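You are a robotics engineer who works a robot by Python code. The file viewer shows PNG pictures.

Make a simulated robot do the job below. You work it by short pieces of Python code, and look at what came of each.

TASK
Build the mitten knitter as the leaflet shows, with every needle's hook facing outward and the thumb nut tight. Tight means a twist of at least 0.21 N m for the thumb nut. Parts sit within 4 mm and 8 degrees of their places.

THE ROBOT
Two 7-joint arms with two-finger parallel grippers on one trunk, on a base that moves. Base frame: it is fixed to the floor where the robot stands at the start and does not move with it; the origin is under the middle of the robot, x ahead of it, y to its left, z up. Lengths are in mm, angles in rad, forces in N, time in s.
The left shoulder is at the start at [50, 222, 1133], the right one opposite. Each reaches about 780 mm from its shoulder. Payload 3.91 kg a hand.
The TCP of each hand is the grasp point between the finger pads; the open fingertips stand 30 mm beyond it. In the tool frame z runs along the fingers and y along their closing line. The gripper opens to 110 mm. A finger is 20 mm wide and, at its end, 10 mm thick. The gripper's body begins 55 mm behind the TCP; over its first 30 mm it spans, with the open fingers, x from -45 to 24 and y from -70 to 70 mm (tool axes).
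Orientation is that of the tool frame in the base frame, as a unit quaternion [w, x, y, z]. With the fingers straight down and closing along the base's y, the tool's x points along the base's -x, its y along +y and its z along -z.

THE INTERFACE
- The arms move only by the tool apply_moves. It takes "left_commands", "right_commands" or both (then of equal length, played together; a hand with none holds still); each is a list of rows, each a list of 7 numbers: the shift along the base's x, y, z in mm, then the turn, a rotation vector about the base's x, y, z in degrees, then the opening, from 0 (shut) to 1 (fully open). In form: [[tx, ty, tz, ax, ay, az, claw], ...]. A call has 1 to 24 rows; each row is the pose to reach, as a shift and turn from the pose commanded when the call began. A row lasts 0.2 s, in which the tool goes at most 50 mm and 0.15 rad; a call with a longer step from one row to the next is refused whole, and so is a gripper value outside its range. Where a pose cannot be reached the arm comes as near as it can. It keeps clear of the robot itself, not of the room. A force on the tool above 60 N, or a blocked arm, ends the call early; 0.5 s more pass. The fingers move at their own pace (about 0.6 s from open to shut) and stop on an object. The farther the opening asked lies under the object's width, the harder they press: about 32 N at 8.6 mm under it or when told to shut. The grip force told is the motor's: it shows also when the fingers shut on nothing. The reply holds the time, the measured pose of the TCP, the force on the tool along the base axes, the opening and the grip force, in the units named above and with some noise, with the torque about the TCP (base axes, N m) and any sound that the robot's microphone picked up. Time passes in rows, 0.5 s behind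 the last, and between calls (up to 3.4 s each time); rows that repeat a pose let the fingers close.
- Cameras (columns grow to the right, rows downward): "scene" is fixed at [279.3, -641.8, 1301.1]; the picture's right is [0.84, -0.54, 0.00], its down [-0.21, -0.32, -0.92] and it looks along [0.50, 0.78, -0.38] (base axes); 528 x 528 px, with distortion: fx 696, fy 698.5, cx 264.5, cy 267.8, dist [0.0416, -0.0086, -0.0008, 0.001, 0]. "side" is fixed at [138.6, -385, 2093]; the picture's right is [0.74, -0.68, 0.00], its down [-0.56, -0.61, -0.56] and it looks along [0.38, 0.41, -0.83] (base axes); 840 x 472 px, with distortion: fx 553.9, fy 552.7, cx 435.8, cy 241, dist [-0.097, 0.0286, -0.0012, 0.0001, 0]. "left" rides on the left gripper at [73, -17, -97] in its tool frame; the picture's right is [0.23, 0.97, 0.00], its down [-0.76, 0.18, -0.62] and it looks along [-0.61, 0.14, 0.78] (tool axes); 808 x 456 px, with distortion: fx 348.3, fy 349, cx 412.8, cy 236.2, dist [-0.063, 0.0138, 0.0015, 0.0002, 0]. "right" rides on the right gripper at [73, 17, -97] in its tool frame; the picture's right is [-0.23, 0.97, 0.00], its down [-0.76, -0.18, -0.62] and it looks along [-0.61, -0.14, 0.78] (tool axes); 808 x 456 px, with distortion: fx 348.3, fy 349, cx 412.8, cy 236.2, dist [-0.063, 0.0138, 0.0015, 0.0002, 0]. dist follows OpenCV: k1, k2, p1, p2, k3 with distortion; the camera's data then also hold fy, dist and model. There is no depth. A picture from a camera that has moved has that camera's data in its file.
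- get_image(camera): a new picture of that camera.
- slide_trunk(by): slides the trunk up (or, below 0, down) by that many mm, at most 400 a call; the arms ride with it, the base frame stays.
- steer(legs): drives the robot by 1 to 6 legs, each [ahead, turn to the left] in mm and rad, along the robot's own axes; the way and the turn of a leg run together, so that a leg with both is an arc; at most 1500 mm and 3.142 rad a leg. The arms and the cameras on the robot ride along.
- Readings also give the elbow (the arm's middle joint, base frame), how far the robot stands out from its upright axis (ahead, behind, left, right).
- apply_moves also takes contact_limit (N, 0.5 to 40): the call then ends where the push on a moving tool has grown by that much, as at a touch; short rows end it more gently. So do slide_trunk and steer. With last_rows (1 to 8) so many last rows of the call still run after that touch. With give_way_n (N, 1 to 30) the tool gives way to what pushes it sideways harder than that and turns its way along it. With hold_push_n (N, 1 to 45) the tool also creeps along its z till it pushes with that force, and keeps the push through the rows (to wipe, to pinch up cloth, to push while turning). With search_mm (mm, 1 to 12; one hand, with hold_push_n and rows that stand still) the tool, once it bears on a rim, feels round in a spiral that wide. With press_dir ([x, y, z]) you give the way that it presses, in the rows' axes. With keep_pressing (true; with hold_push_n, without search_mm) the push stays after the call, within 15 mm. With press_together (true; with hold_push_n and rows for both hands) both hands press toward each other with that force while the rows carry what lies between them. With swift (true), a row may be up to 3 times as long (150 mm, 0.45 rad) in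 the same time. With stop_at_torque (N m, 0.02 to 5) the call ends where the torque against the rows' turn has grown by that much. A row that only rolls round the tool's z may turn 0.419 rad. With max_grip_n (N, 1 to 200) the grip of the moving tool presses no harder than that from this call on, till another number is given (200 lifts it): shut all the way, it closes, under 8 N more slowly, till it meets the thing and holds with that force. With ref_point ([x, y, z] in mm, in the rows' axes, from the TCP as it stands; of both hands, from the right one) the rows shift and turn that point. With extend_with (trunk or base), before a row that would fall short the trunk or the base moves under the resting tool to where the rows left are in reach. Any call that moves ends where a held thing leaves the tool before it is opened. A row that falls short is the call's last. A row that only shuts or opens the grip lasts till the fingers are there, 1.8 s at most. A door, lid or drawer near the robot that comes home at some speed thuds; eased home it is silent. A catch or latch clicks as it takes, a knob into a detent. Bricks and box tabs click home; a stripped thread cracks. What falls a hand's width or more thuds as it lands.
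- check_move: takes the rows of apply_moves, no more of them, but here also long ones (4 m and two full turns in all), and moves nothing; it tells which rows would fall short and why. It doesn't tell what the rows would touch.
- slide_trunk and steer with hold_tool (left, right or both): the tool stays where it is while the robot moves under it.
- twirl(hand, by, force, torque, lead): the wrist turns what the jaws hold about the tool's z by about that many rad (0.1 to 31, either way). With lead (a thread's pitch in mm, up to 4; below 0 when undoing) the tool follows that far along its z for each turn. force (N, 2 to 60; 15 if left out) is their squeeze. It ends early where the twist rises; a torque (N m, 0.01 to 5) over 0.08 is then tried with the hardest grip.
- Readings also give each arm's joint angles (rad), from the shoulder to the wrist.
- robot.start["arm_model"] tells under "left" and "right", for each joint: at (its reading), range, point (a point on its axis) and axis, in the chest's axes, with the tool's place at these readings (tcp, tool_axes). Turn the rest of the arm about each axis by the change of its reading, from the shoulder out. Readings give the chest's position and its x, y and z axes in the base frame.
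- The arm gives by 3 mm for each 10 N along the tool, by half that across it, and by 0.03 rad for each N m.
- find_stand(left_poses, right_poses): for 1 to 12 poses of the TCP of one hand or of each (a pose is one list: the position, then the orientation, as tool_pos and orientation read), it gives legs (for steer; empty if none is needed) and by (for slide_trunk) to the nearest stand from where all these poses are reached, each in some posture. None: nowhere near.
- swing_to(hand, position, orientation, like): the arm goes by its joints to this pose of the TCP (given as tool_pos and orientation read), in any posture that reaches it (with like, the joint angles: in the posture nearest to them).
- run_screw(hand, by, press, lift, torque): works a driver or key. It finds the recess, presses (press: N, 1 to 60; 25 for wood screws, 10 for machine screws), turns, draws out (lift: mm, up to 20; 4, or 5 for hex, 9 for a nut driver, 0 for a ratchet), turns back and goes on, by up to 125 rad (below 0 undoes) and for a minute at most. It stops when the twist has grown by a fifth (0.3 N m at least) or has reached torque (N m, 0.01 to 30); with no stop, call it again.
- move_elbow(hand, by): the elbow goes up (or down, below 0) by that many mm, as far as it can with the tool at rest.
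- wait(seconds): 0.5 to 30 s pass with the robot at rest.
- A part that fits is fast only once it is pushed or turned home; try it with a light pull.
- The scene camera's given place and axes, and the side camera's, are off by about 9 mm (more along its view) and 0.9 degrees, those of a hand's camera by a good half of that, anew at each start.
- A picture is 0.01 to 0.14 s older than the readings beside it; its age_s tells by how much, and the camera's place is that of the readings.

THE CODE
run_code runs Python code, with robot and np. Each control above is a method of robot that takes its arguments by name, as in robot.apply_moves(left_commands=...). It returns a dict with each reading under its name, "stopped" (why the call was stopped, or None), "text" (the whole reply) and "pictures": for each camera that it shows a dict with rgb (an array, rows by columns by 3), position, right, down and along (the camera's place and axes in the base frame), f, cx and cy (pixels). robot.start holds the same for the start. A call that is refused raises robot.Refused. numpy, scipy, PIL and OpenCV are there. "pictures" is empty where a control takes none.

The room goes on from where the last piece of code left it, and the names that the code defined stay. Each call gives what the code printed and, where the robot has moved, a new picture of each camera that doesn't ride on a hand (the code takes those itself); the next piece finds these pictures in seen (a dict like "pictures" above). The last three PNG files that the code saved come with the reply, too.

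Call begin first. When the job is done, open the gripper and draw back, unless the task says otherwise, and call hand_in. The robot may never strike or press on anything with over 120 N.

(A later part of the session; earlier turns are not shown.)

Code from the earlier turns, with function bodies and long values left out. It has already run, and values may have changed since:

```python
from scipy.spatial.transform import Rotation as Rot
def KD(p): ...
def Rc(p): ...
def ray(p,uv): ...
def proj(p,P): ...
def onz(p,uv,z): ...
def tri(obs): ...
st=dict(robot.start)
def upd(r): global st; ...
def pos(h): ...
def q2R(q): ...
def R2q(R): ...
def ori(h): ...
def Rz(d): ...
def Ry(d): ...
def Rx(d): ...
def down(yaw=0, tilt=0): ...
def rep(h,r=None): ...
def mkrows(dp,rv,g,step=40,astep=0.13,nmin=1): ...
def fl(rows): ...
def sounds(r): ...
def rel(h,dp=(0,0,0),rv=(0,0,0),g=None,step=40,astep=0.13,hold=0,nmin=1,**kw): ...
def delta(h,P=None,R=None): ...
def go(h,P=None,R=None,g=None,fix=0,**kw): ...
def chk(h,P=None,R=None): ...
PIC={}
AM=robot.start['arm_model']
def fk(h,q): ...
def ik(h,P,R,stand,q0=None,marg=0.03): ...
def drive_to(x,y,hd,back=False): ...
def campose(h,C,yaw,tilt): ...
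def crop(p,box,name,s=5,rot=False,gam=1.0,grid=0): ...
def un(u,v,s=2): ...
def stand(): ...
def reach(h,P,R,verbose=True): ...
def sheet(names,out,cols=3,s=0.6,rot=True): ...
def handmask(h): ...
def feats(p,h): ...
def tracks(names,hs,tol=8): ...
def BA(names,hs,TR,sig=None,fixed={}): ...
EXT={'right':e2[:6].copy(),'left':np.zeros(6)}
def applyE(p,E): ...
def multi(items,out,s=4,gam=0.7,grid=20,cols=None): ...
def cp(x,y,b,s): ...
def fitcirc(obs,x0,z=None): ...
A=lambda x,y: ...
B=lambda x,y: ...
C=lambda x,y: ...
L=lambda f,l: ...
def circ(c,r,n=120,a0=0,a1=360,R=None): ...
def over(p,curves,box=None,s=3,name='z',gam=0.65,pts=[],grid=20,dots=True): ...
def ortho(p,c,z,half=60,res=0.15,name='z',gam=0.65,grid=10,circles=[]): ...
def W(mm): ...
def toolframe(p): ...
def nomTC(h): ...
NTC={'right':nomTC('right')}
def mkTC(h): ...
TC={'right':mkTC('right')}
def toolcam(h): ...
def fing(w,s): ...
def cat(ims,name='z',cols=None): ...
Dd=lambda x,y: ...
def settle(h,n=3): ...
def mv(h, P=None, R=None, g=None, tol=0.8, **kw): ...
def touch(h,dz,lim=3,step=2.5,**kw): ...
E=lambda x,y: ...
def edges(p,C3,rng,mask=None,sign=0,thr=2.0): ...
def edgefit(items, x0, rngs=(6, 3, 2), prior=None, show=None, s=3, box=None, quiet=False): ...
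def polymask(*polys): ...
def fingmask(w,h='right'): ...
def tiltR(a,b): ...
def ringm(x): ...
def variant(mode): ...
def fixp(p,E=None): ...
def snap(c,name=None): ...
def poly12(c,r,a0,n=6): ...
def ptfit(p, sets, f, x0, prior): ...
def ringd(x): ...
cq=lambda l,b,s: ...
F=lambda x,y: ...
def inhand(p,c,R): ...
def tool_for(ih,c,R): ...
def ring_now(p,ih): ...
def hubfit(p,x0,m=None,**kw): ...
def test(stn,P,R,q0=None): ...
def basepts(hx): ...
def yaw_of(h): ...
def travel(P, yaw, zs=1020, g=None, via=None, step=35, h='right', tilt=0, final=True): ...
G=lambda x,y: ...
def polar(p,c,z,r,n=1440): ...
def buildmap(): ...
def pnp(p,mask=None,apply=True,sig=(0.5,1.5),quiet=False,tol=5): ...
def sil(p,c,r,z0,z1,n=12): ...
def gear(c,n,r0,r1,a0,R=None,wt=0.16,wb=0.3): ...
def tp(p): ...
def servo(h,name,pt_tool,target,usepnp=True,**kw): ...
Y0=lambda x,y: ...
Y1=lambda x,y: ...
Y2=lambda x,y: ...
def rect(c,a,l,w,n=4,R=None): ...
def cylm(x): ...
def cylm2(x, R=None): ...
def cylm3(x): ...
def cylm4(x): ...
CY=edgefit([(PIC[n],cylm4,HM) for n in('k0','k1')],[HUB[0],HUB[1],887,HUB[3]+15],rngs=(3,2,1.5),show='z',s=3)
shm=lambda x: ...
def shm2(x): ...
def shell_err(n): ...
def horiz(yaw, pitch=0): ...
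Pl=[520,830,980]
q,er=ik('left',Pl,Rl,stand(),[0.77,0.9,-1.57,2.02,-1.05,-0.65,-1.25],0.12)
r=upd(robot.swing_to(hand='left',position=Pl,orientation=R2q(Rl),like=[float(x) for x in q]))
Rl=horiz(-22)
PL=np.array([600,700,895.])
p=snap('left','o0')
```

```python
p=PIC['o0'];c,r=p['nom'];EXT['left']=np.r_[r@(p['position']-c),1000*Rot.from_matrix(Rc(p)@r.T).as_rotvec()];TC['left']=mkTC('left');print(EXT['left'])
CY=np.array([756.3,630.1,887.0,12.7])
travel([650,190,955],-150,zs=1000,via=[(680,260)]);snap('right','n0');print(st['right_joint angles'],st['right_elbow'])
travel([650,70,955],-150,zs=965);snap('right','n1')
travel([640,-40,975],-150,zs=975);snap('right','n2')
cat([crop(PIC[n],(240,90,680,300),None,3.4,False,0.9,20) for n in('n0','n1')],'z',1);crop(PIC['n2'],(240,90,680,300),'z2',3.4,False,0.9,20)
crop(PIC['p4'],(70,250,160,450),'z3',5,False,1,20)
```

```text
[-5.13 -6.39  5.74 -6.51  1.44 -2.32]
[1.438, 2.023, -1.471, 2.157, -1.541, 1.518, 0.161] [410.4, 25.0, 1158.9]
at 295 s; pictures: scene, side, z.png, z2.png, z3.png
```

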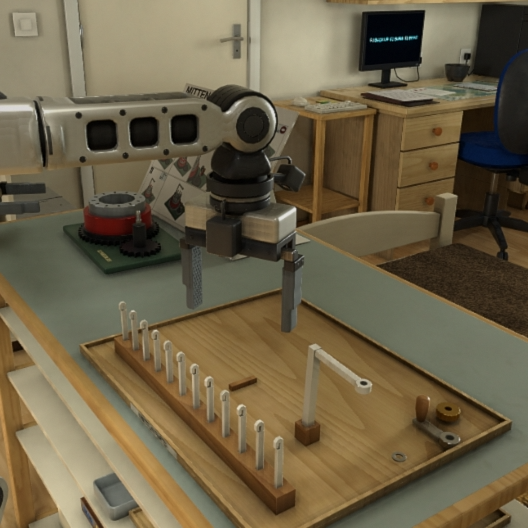

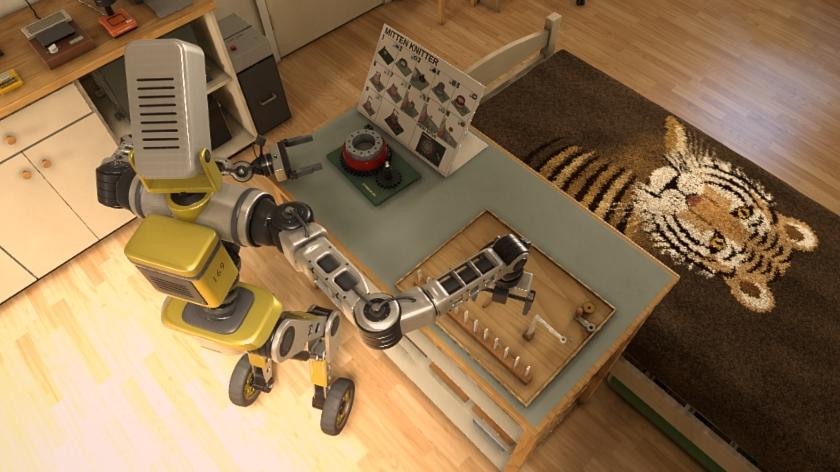

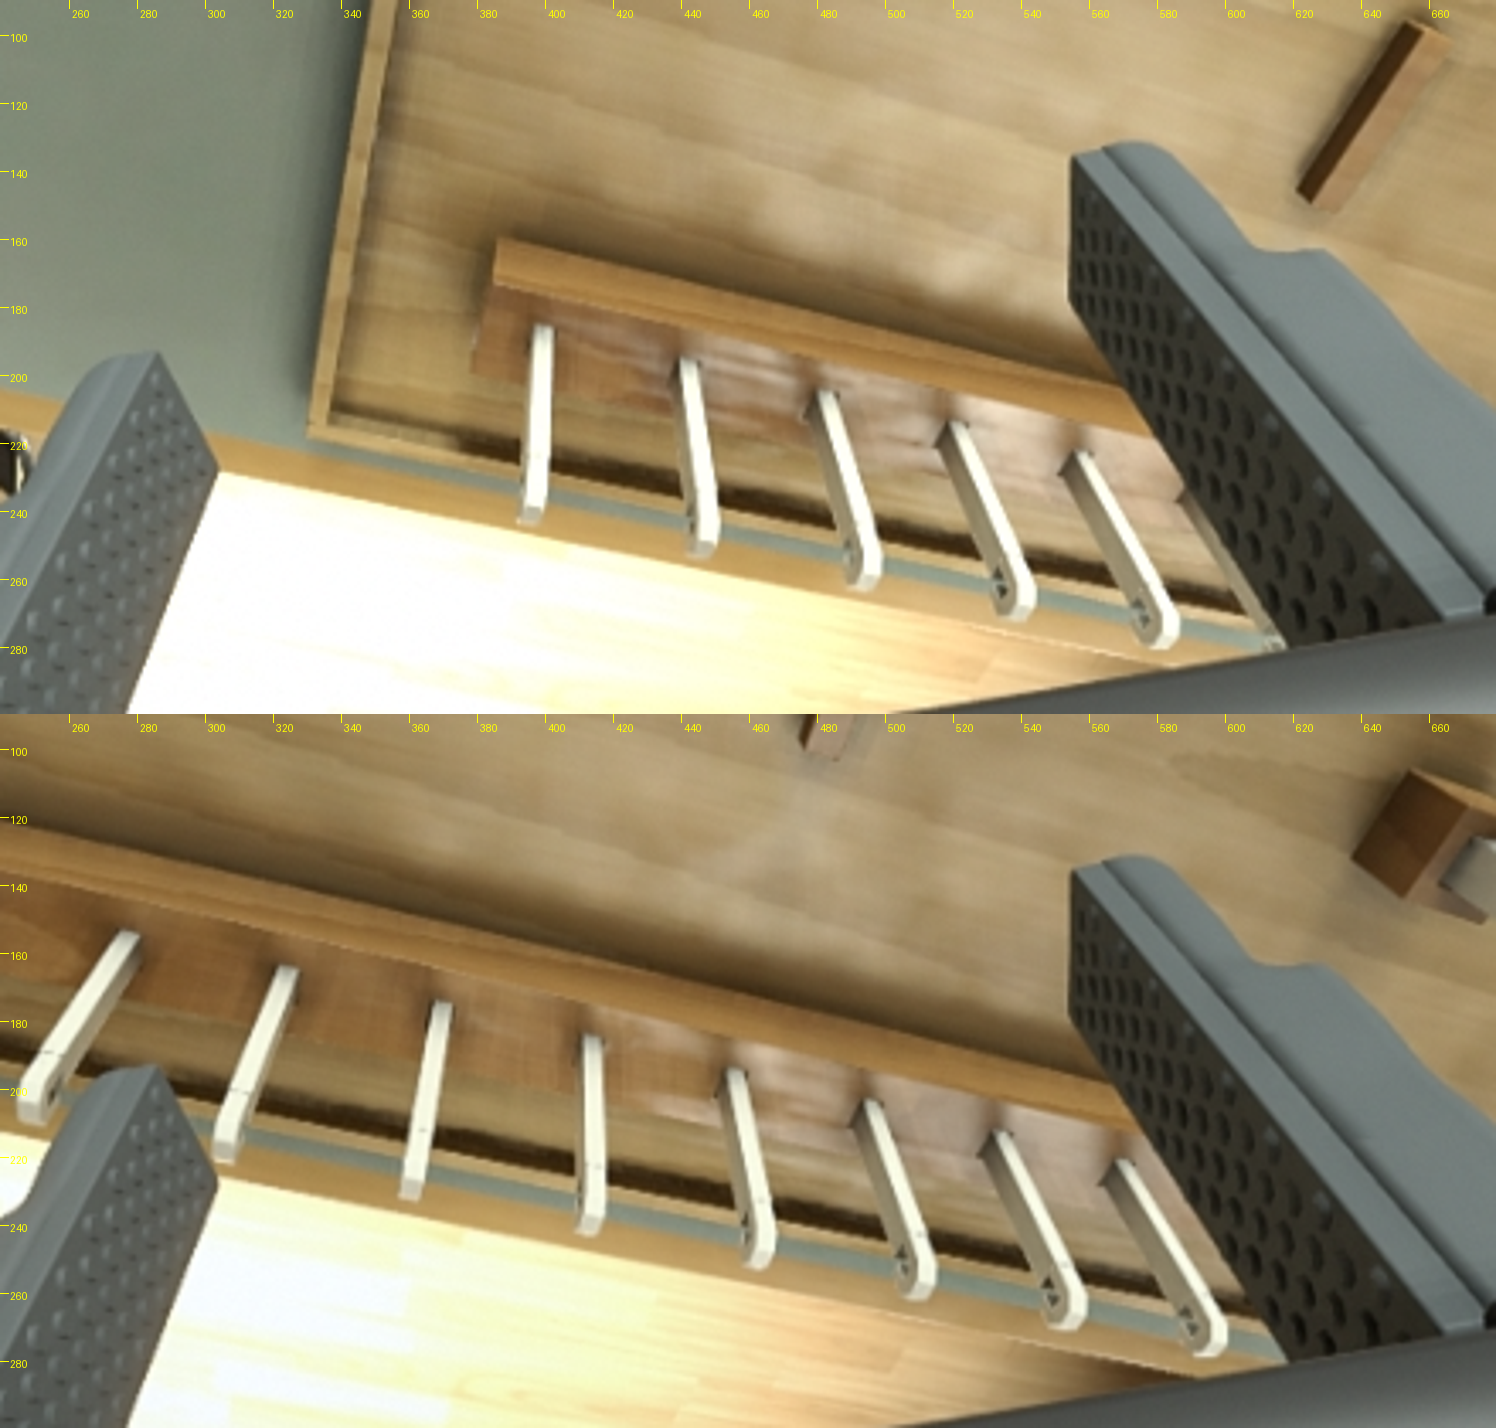

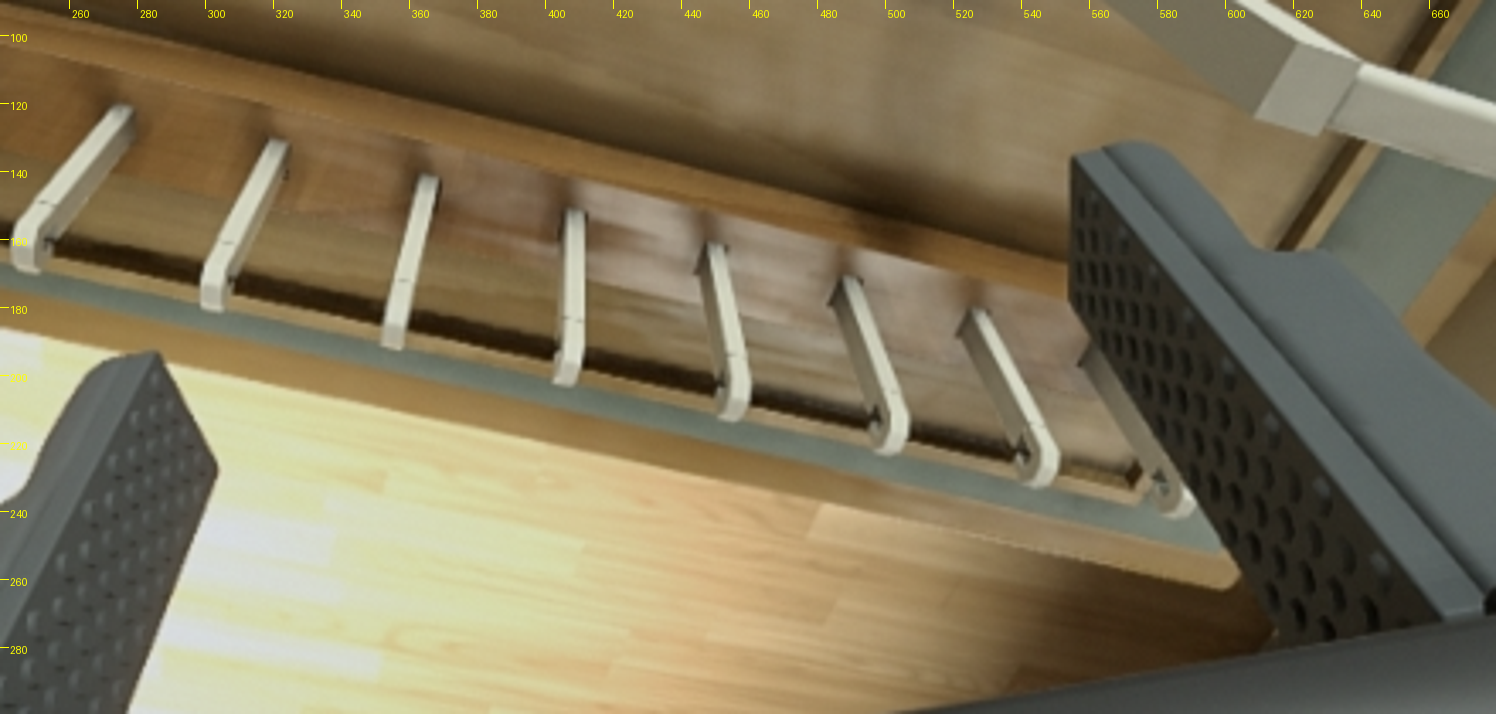

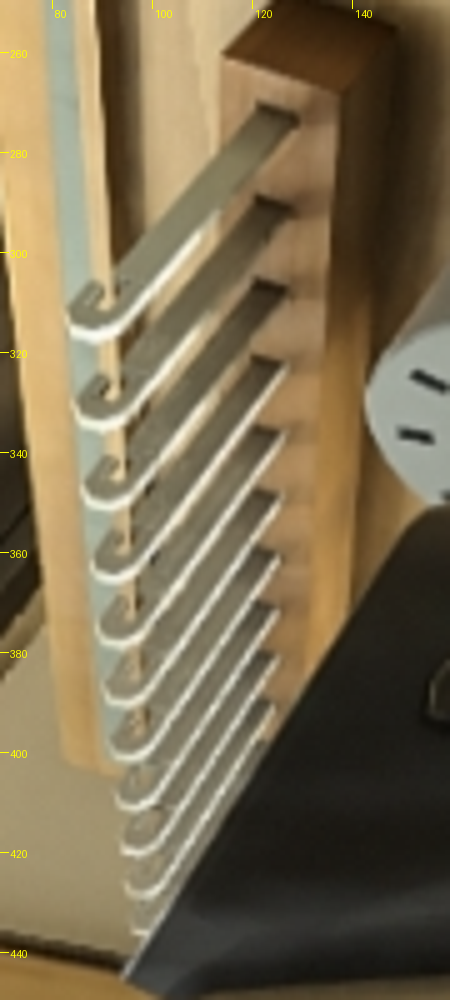

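```python
N0=lambda x,y:(PIC['n0'],cp(x,y,(240,90),3.4));N1=lambda x,y:(PIC['n1'],cp(x,y-714,(240,90),3.4));N2=lambda x,y:(PIC['n2'],cp(x,y,(240,90),3.4))
f0=L(N0,[(543,327),(689,360),(827,393),(958,424),(1084,453)])
f1=L(N1,[(129,932),(289,967),(443,1002),(593,1036),(737,1069),(873,1102),(1004,1132),(1127,1161)])
f2=L(N2,[(123,105),(279,141),(429,176),(575,210),(717,244),(853,278),(982,311)])
for z in(826,830,834):
    print(z,[onz(*o,z)[:2].round(1).tolist() for o in f0],[onz(*o,z)[:2].round(1).tolist() for o in f1],[onz(*o,z)[:2].round(1).tolist() for o in f2],sep='\n')
print(tri([f0[1],f1[0]]),tri([f0[4],f1[3]]),tri([f1[4],f2[1]]),tri([f1[7],f2[4]]))
print('seam',tri([N1(594,1167),N2(45,202)]),tri([N1(423,1130),N0(1010,567)]))
print('top',tri([N1(588,1226),N2(27,263),N0(1160,642)]))
```

```text
826
[[589.9, 184.1], [591.2, 150.5], [592.1, 117.1], [593.1, 83.8], [594.4, 50.2]]
[[591.3, 152.7], [592.5, 119.4], [593.5, 86.3], [594.7, 52.9], [595.9, 19.4], [596.7, -14.0], [598.1, -47.6], [599.3, -80.9]]
[[595.1, 53.0], [596.2, 19.6], [597.2, -13.5], [598.5, -46.7], [599.6, -80.3], [600.6, -114.0], [601.5, -147.5]]
830
[[592.2, 184.6], [593.4, 151.6], [594.3, 118.8], [595.3, 86.1], [596.6, 53.1]]
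[[593.5, 151.6], [594.8, 119.0], [595.8, 86.5], [596.9, 53.6], [598.1, 20.7], [598.9, -12.0], [600.2, -45.0], [601.4, -77.8]]
[[597.0, 51.9], [598.0, 19.0], [599.0, -13.5], [600.3, -46.2], [601.4, -79.2], [602.4, -112.3], [603.2, -145.4]]
834
[[594.4, 185.2], [595.6, 152.8], [596.5, 120.5], [597.5, 88.4], [598.8, 56.0]]
[[595.8, 150.6], [597.0, 118.5], [598.0, 86.6], [599.1, 54.4], [600.3, 22.1], [601.0, -10.1], [602.3, -42.5], [603.5, -74.7]]
[[598.8, 50.8], [599.8, 18.4], [600.9, -13.5], [602.1, -45.6], [603.2, -78.1], [604.1, -110.7], [605.0, -143.2]]
(array([593.51, 151.63, 830.05]), [0.05, 0.05]) (array([597.26,  53.8 , 830.91]), [0.13, 0.13]) (array([596.23,  19.53, 826.4 ]), [0.1, 0.1]) (array([600.1 , -79.9 , 827.32]), [0.12, 0.12])
seam (array([593.95,  53.08, 872.86]), [0.41, 0.41]) (array([593.25,  85.97, 875.68]), [1.11, 1.11])
top (array([588.74,  52.17, 884.91]), [0.82, 0.51, 0.55])
at 295 s; pictures: none, as the robot has not moved
```

```python
RY=1.86
def npos(i): return np.array([592.2,184.6])+Rz(RY).apply([-3.5,-32.75*i,0])[:2]
travel([*npos(0),935],RY,zs=1000,g=W(14),via=[(660,150)]);rep('right');print(st['right_joint angles'])
p=snap('right','n3')
def ncorn(c,yaw,z0,z1,l=7,w=4):
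    return [np.linspace(np.r_[c,z0]+Rz(yaw).apply([a*l/2,b*w/2,0]),np.r_[c,z1]+Rz(yaw).apply([a*l/2,b*w/2,0]),10) for a,b in[(-1,1),(-1,-1),(1,1),(1,-1)]]
cat([over(p,ncorn(npos(0),RY,829.5,874)+ncorn(npos(1),RY,829.5,874),(290,40,470,220),4.3,None,gam=0.9),crop(p,(290,40,470,220),None,4.3,False,0.9,20)])
```

```text
right t 302.6 pos [589.3 185.6 935.6] z [-0.004, -0.0, -1.0] yaw 1.9 F [0.7, -0.1, 0.5] T [-0.03, -0.01, -0.01] w 14.0 gf 0.1 stop None
[1.496, 2.211, -1.614, 2.347, -1.609, 1.47, -2.487]
box (290, 40, 470, 220) s 4.3
at 303 s; pictures: scene, side, z.png
```

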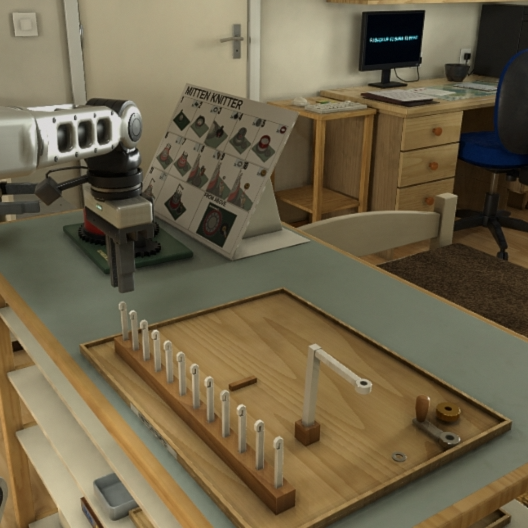

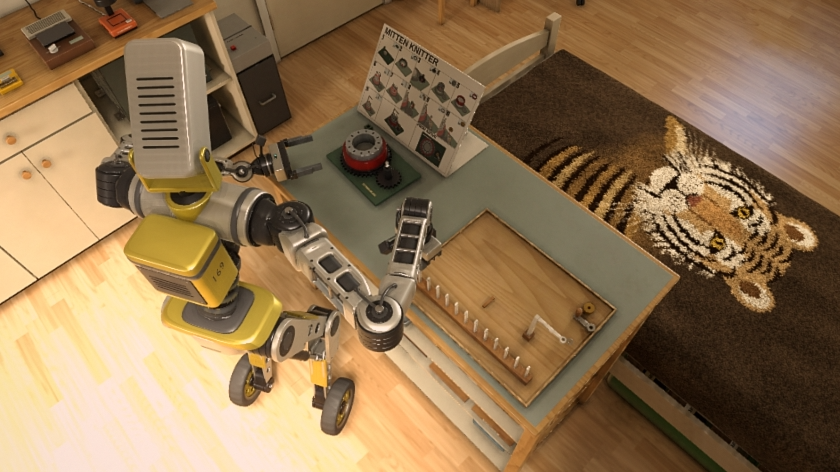

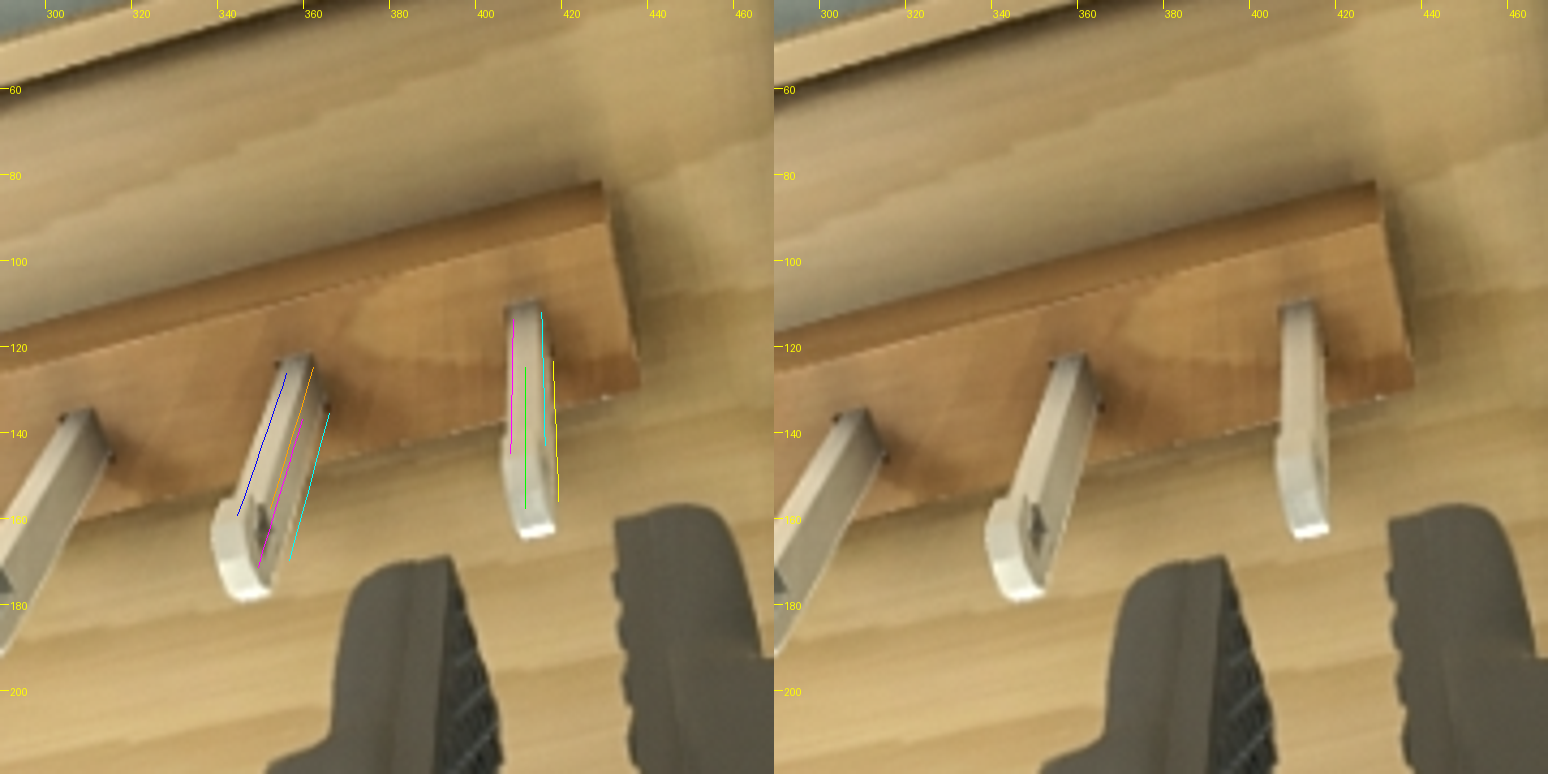

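```python
N3=lambda x,y:(PIC['n3'],cp(x,y,(290,40),4.3))
for z in(826,828,830): print(z,onz(*N3(522,301),z),onz(*f0[0],z),onz(*N3(295,354),z),onz(*f0[1],z))
print('rack corners',tri([N3(607,222),N0(474,372)]),tri([N3(640,388),N0(493,283)]))
print('head top',tri([N3(533,505),N0(531,512)]),tri([N3(238,565),N0(703,543)]))
def nsil(c,yaw,z0,z1,l=7,w=4,n=14): # the two outline edges as the right hand's camera sees a needle between its fingers
    return [np.linspace(np.r_[c,z0]+Rz(yaw).apply([a*l/2,b*w/2,0]),np.r_[c,z1]+Rz(yaw).apply([a*l/2,b*w/2,0]),n) for a,b in[(-1,-1),(1,1)]]
p=PIC['n3'];c0=npos(0)+[-1,0];o=edgefit([(p,lambda x:nsil(c0+[0,x[0]],RY,840,864,w=x[1]),None)],[0,4],rngs=(2.5,1.5));print(toolframe(p)[0],c0+[0,o[0]])
```

```text
826 [584.15 183.79 826.  ] [589.93 184.09 826.  ] [584.99 150.82 826.  ] [591.19 150.47 826.  ]
828 [583.5  183.93 828.  ] [591.06 184.36 828.  ] [584.33 151.27 828.  ] [592.3  151.04 828.  ]
830 [582.85 184.07 830.  ] [592.18 184.64 830.  ] [583.67 151.73 830.  ] [593.42 151.61 830.  ]
rack corners (array([575.47, 196.58, 827.89]), [0.58, 0.58]) (array([598.7 , 197.66, 828.75]), [0.19, 0.19])
head top (array([586.3 , 184.39, 886.13]), [0.28, 0.28]) (array([587.28, 151.11, 884.88]), [0.03, 0.03])
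fit [-0.27  4.16] n 28 med px 0.07
[588.94 186.08 935.47] [587.7  184.22]
at 303 s; pictures: none, as the robot has not moved
```

```python
def npos(i): return np.array([587.3,184.25])+Rz(RY).apply([0,-32.75*i,0])[:2]
t=toolframe(p)[0];d=np.r_[587.3,184.22,901]-t
rel('right',(d[0],d[1],-12),step=6,hold=1)
r=rel('right',(0,0,d[2]+12),step=4,contact_limit=3,hold=1);rep('right')
p=snap('right','n4');o=edgefit([(p,lambda x:nsil(npos(0)+[0,x[0]],RY,838,862,w=x[1]),None)],[0,4],rngs=(2.5,1.5));print(toolframe(p)[0],npos(0)+[0,o[0]])
rel('right',g=0,hold=2);rep('right');p5=snap('right','n5');print(toolframe(p5)[0])
r=rel('right',(0,0,35),step=3,contact_limit=6,hold=1);rep('right')
p=snap('right','n6')
cat([crop(PIC[n],(365,60,475,240),None,4.5,False,0.9,20) for n in('n4','n5','n6')])
```

```text
right t 305.2 pos [587.  183.9 901.2] z [-0.006, -0.002, -1.0] yaw 1.8 F [1.0, 1.3, 0.1] T [0.01, -0.05, -0.03] w 14.0 gf 0.0 stop None
fit [-0.01  4.07] n 26 med px 0.04
[586.74 183.29 900.84] [587.3  184.24]
right t 306.2 pos [587.  184.1 900.9] z [-0.006, -0.002, -1.0] yaw 1.8 F [1.1, 0.6, 0.9] T [0.02, 0.0, -0.01] w 3.1 gf 32.2 stop None
[586.74 183.5  900.54]
right t 309.0 pos [587.1 184.  935.8] z [-0.004, -0.002, -1.0] yaw 1.8 F [0.1, -0.4, 0.3] T [-0.01, 0.03, -0.02] w 2.9 gf 31.8 stop None
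at 309 s; pictures: scene, side, z.png
```

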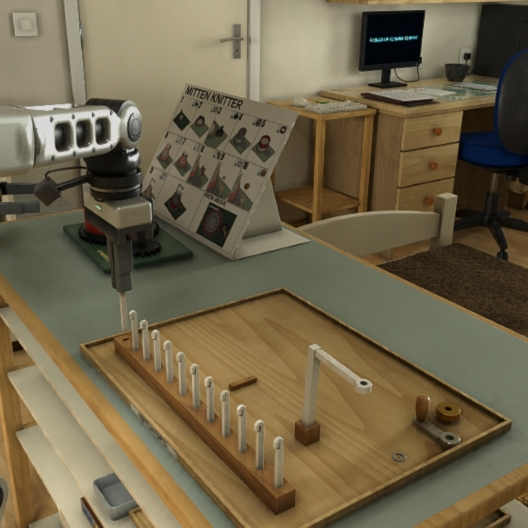

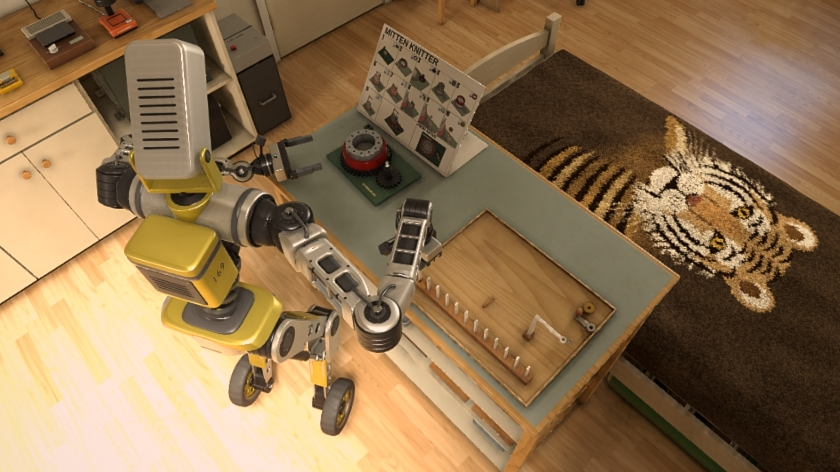

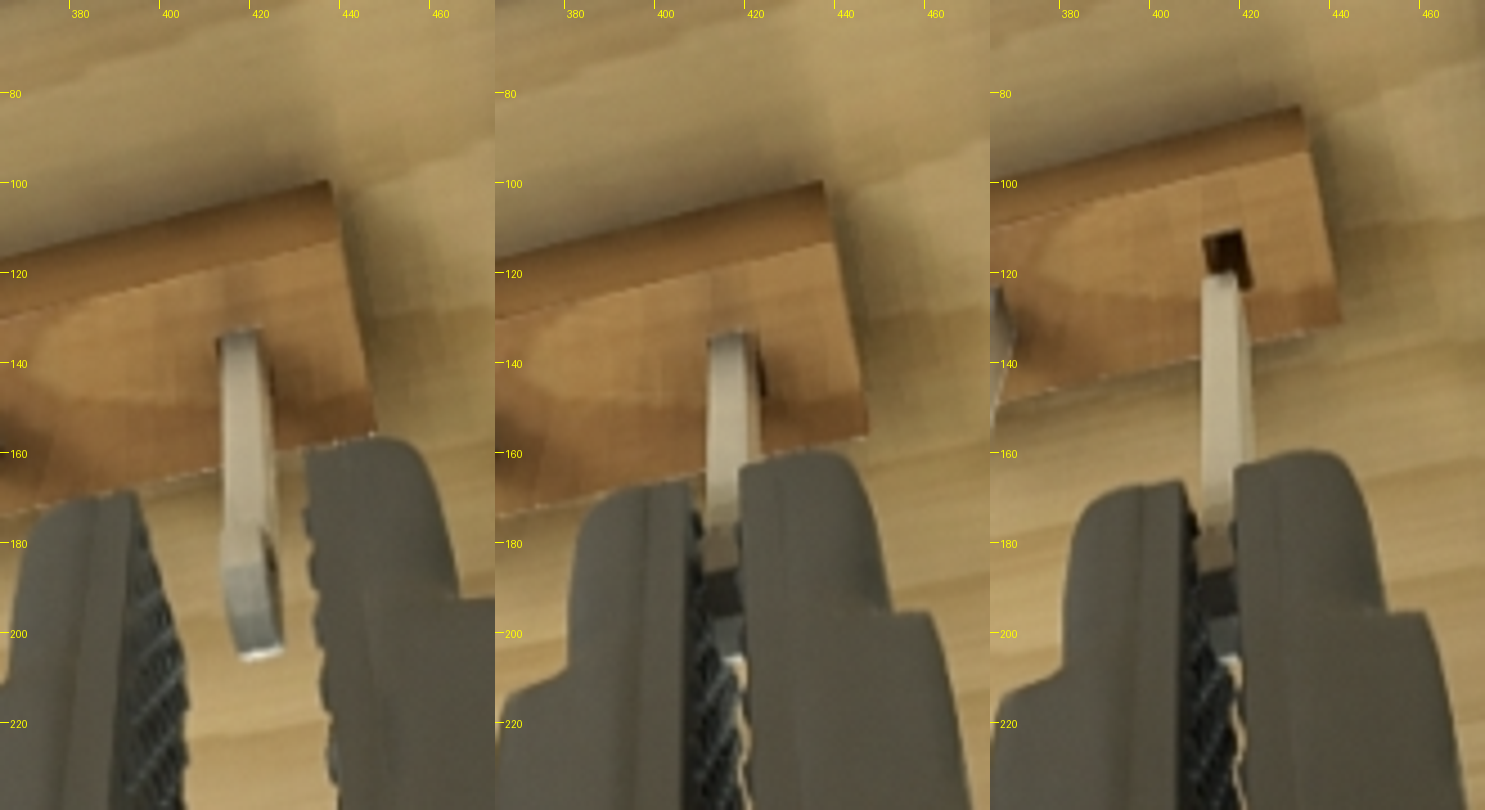

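```python
def slot(th,k=None):
    k=CY if k is None else k;a=k[3]+30*round((th-k[3])/30);return np.array(k[:3])+Rz(a).apply([45,0,0]),a
s,a=slot(72.7);print(s)
travel([s[0],s[1],993],a-180,zs=1035,via=[(680,330)],step=30);rep('right');print(st['right_joint angles'])
pr=snap('right','m0');pl=snap('left','m1');pnp(pl,handmask('left'))
m3=fingmask(3)
kr=edgefit([(pr,cylm4,m3)],CY,rngs=(3,2,1.5));kl=edgefit([(pl,cylm4,None)],CY,rngs=(2,1.5))
cat([crop(pr,(370,80,470,190),None,7,False,0.8,10),crop(pl,(330,0,430,110),None,7,False,0.8,10)])
```

```text
[769.68 673.06 887.  ]
right t 315.6 pos [770.6 671.8 991.5] z [-0.002, -0.001, -1.0] yaw -107.2 F [-0.2, 1.1, 0.0] T [0.03, 0.0, 0.02] w 2.9 gf 32.3 stop None
[1.587, 0.29, -1.44, 0.93, -1.637, 1.686, -0.086]
pnp n 173 / 184 med 0.26 shift [ 0.24 -0.22  0.21] mrad [ 1.35 -0.83 -1.1 ]
fit [757.16 629.65 886.43  12.77] n 160 med px 0.22
fit [756.23 630.27 886.69  12.78] n 288 med px 0.15
at 316 s; pictures: scene, side, z.png
```

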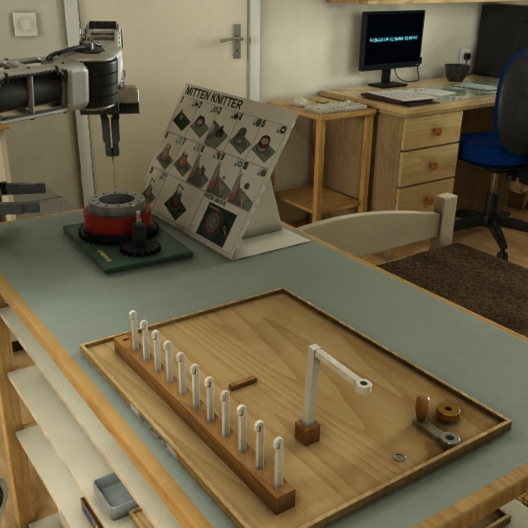

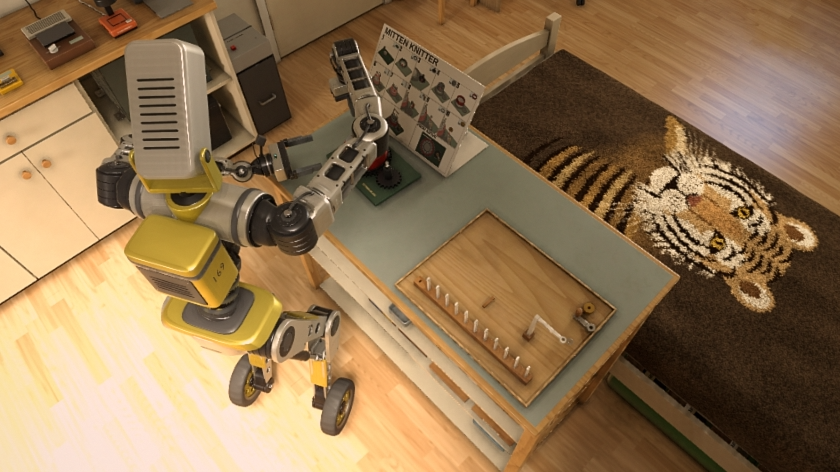

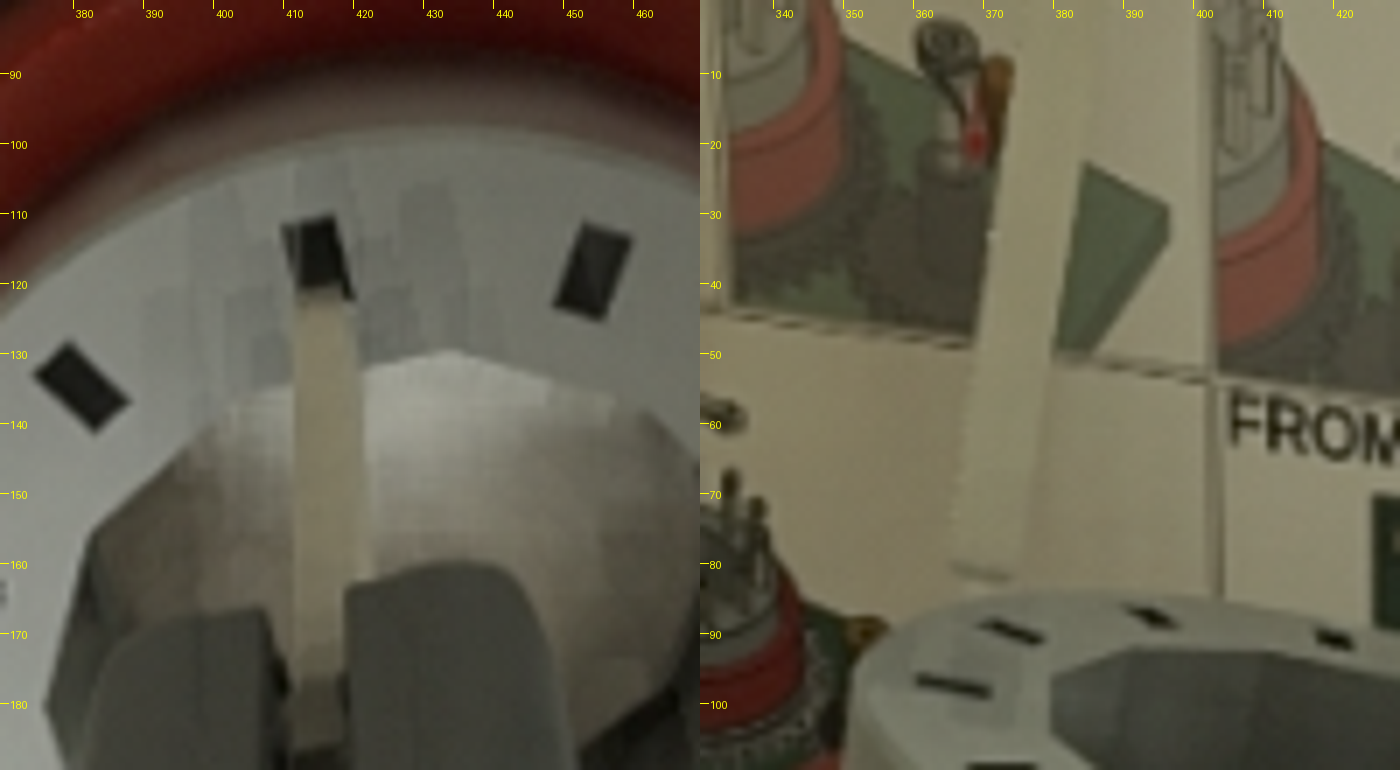

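```python
def align(p,k):
    R=Rz(CY[3]-k[3]);p['position']=CY[:3]+R.apply(p['position']-k[:3])
    for a in('right','down','along'):p[a]=R.apply(p[a])
align(pr,kr);align(pl,kl)
def needle_curves(p,c,R,z0=3,z1=45,l=7,w=4,bottom=True,n=22):
    # c: centre of the foot (top of its chamfer), R: x along the wide side
    cam=R.inv().apply(p['position']-c);V=np.array([[l/2,w/2],[-l/2,w/2],[-l/2,-w/2],[l/2,-w/2]])
    d=V-cam[:2];an=np.arctan2(d[:,0]*cam[1]-d[:,1]*cam[0],-(d@cam[:2]));out=[]
    for i in(an.argmin(),an.argmax()):out.append(c+R.apply(np.linspace([*V[i],z0],[*V[i],z1],n)))
    if bottom:
        for i in range(4):
            a,b=V[i],V[(i+1)%4];nn=(a+b)/np.linalg.norm(a+b)
            if nn@cam[:2]/np.linalg.norm(cam[:2])>0.5:out.append(c+R.apply(np.linspace([*(a*.75+b*.25),0],[*(a*.25+b*.75),0],6)))
    return out
t,Rt=toolframe(pr);yw=np.degrees(np.arctan2(-Rt.as_matrix()[0,1],Rt.as_matrix()[1,1]))
print(tri([(pr,(414.3,121.3)),(pl,(365,80))]),t)
fR=lambda x:needle_curves(pr,x[:3],tiltR(x[3],x[4])*Rz(yw),3,42,x[5],x[6]);fL=lambda x:needle_curves(pl,x[:3],tiltR(x[3],x[4])*Rz(yw),3,55,x[5],x[6])
nx=edgefit([(pr,fR,m3),(pl,fL,None)],[t[0],t[1],899.5,0,0,7,4],rngs=(2.5,2,1.5),prior=[9,9,9,3,3,.3,.3])
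print('tool frame',Rt.inv().apply(nx[:3]-t),Rt.inv().apply(tiltR(nx[3],nx[4]).apply([0,0,-1])))
cat([over(pr,fR(nx),(390,100,440,190),8,None,dots=False),over(pl,fL(nx),(350,0,410,100),7,None,dots=False)])
```

```text
(array([770.28, 674.96, 898.99]), [0.07, 0.07]) [769.9  671.78 991.71]
fit [769.76 671.55 898.33  -0.6   -0.1    6.98   3.94] n 80 med px 0.21
tool frame [-0.31  0.17 93.39] [-0.01  0.01  1.  ]
box (390, 100, 440, 190) s 8
box (350, 0, 410, 100) s 7
at 316 s; pictures: z.png
```

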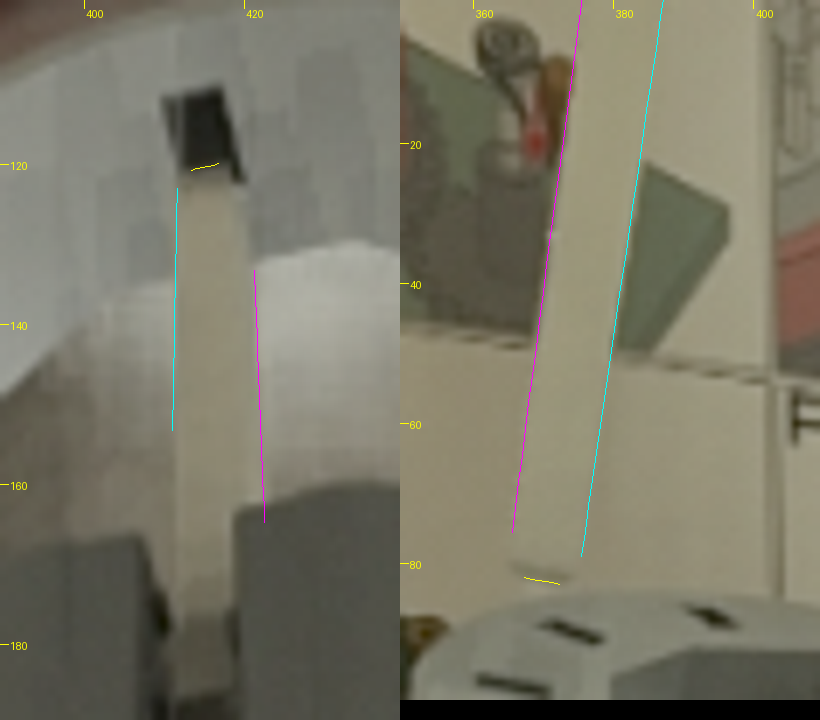

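```python
def tyaw(Rt): m=Rt.as_matrix();return np.degrees(np.arctan2(-m[0,1],m[1,1]))
NZ=93.4
def nmeasure(nz,left=True,show=False,seed=(0,0)):
    pr=snap('right','m0');kr=edgefit([(pr,cylm4,m3)],CY,rngs=(3,2,1.2),quiet=True);align(pr,kr)
    t,Rt=toolframe(pr);Rn=lambda x:Rt*Rot.from_rotvec(np.radians([x[3],x[4],0]))*Rx(180)
    foot=lambda x:t+Rt.apply(x[:3])
    fR=lambda x:needle_curves(pr,foot(x),Rn(x),3,42)
    xr=edgefit([(pr,fR,m3)],[seed[0],seed[1],nz,0,0],rngs=(3,2,1.5),prior=[9,9,.02,1,.1],quiet=True)
    out={'R':foot(xr),'xr':xr,'axis':Rn(xr).apply([0,0,1]),'yaw':tyaw(Rt),'t':t}
    ims=[over(pr,fR(xr),(390,95,440,175),6,None,dots=False)] if show else []
    if left:
        pl=snap('left','m1');kl=edgefit([(pl,cylm4,None)],CY,rngs=(2.5,1.5,1.2),quiet=True);align(pl,kl)
        fL=lambda x:needle_curves(pl,foot(x),Rn(x),3,55)
        xj=edgefit([(pr,fR,m3),(pl,fL,None)],xr,rngs=(2,1.5),prior=[9,9,.7,1,1],quiet=True);out.update(J=foot(xj),xj=xj,axisj=Rn(xj).apply([0,0,1]))
        if show:
            u=proj(pl,foot(xj))[0].astype(int);ims.append(over(pl,fL(xj),(u[0]-30,max(0,u[1]-65),u[0]+30,max(0,u[1]-65)+80),6,None,dots=False))
    out['ims']=ims;return out
def nprint(o,s):
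    print('  R err',s-o['R'],'ih',o['xr'],'yaw %.1f'%o['yaw'],*(['| J err',s-o['J'],'ih',o['xj']] if 'J' in o else []))
o=nmeasure(NZ);nprint(o,s)
d=s-o['J'];rel('right',(d[0],d[1],d[2]+3.5),step=3,hold=2,contact_limit=2)
o=nmeasure(NZ,show=True);nprint(o,s);cat(o['ims'])
```

```text
R err [  0.03   1.61 -11.35] ih [-0.45  0.1  93.4  -0.45 -0.  ] yaw -107.3 | J err [ -0.08   1.47 -11.31] ih [-0.28  0.17 93.44 -0.39 -0.59]
box (390, 95, 440, 175) s 6
box (np.int64(333), np.int64(23), np.int64(393), np.int64(103)) s 6
  R err [-0.54 -1.62 -4.58] ih [ 1.53  0.16 93.4   0.38  0.  ] yaw -107.2 | J err [-0.71 -2.03 -5.81] ih [ 1.97  0.2  92.17  0.47  0.13]
at 317 s; pictures: scene, side, z.png
```

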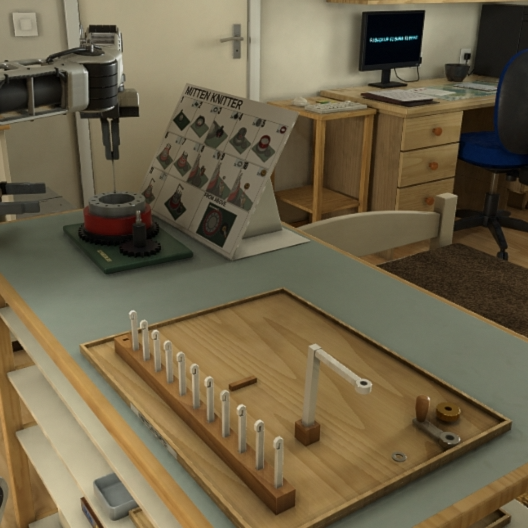

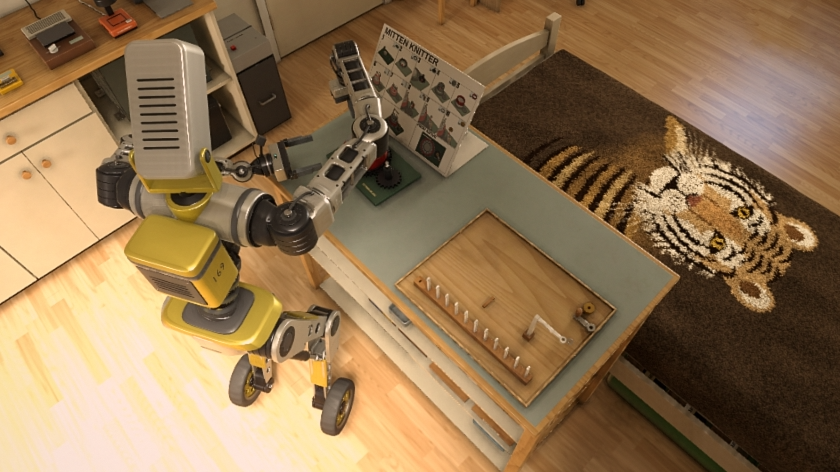

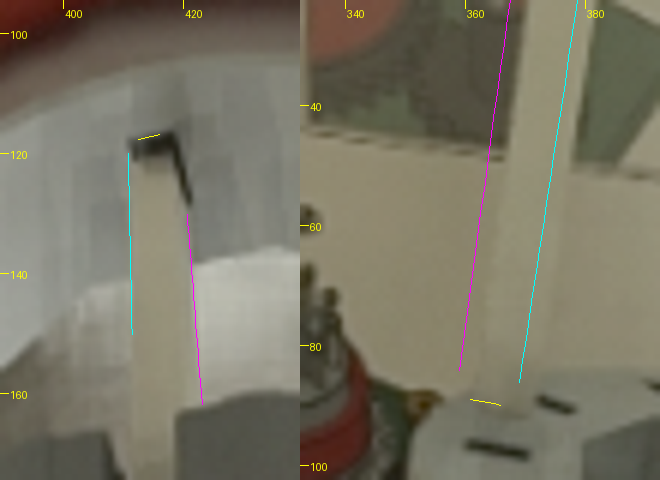

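```python
def ntrack(ih,name='m0'):
    pr=snap('right',name);kr=edgefit([(pr,cylm4,m3)],CY,rngs=(3,2,1.2),quiet=True);align(pr,kr)
    t,Rt=toolframe(pr);return t+Rt.apply(ih[:3])
ihn=np.array([-0.3,0.15,93.4])
f=ntrack(ihn);print(s-f)
d=s-f
if np.linalg.norm(d[:2])>0.35:
    rel('right',(d[0]*.8,d[1]*.8,0),hold=1);f=ntrack(ihn);print(s-f)
r=touch('right',-12,2,1);rep('right');f=ntrack(ihn);print(s-f)
crop(PIC['m0'],(380,90,460,190),'z',6,False,0.8,10)
```

```text
[-0.    0.11 -4.6 ]
right t 319.5 pos [770.6 672.6 971.9] z [-0.002, -0.001, -1.0] yaw -107.2 F [-0.1, 0.1, -0.2] T [-0.03, -0.01, 0.03] w 2.9 gf 32.2 stop None
[-0.08 -0.07  8.28]
at 320 s; pictures: scene, side, z.png
```

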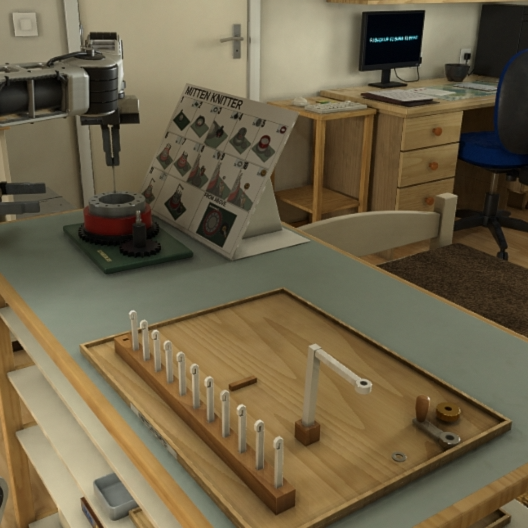

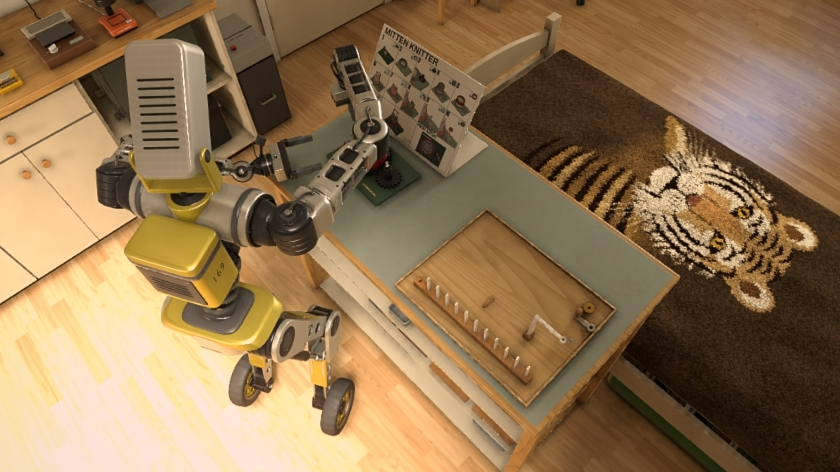

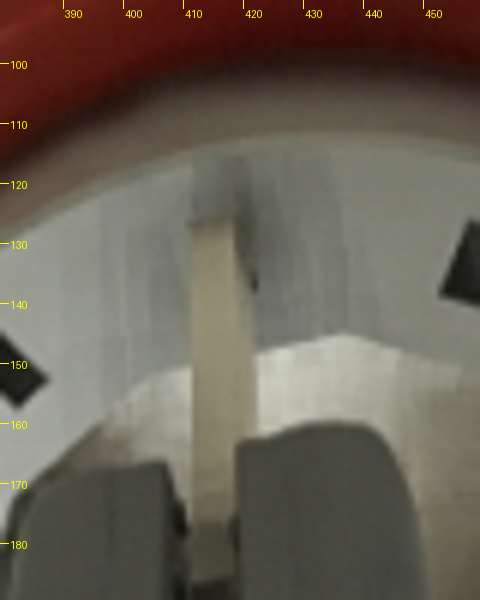

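```python
r=touch('right',-48,3.5,2);rep('right');f=ntrack(ihn);print(s-f)
pl=snap('left','m1');cat([crop(PIC['m0'],(370,90,480,210),None,5,False,0.8,10),crop(pl,(310,0,460,120),None,5,False,0.8,10)])
```

```text
>> stopped in row 19 (right hand): the force on the tool changed by as much as was asked; the commanded pose now lies on the row's line, as far along as the tool got
right t 323.9 pos [769.7 672.6 939. ] z [-0.002, -0.001, -1.0] yaw -107.2 F [0.4, 0.3, 1.0] T [0.02, 0.01, 0.02] w 2.9 gf 31.1 stop stopped in row 19 (right hand): the force on the tool changed by as much as was asked; the commanded pose now lies on the row's line, as far along as the tool got
[-0.37  0.17 41.64]
at 324 s; pictures: scene, side, z.png
```

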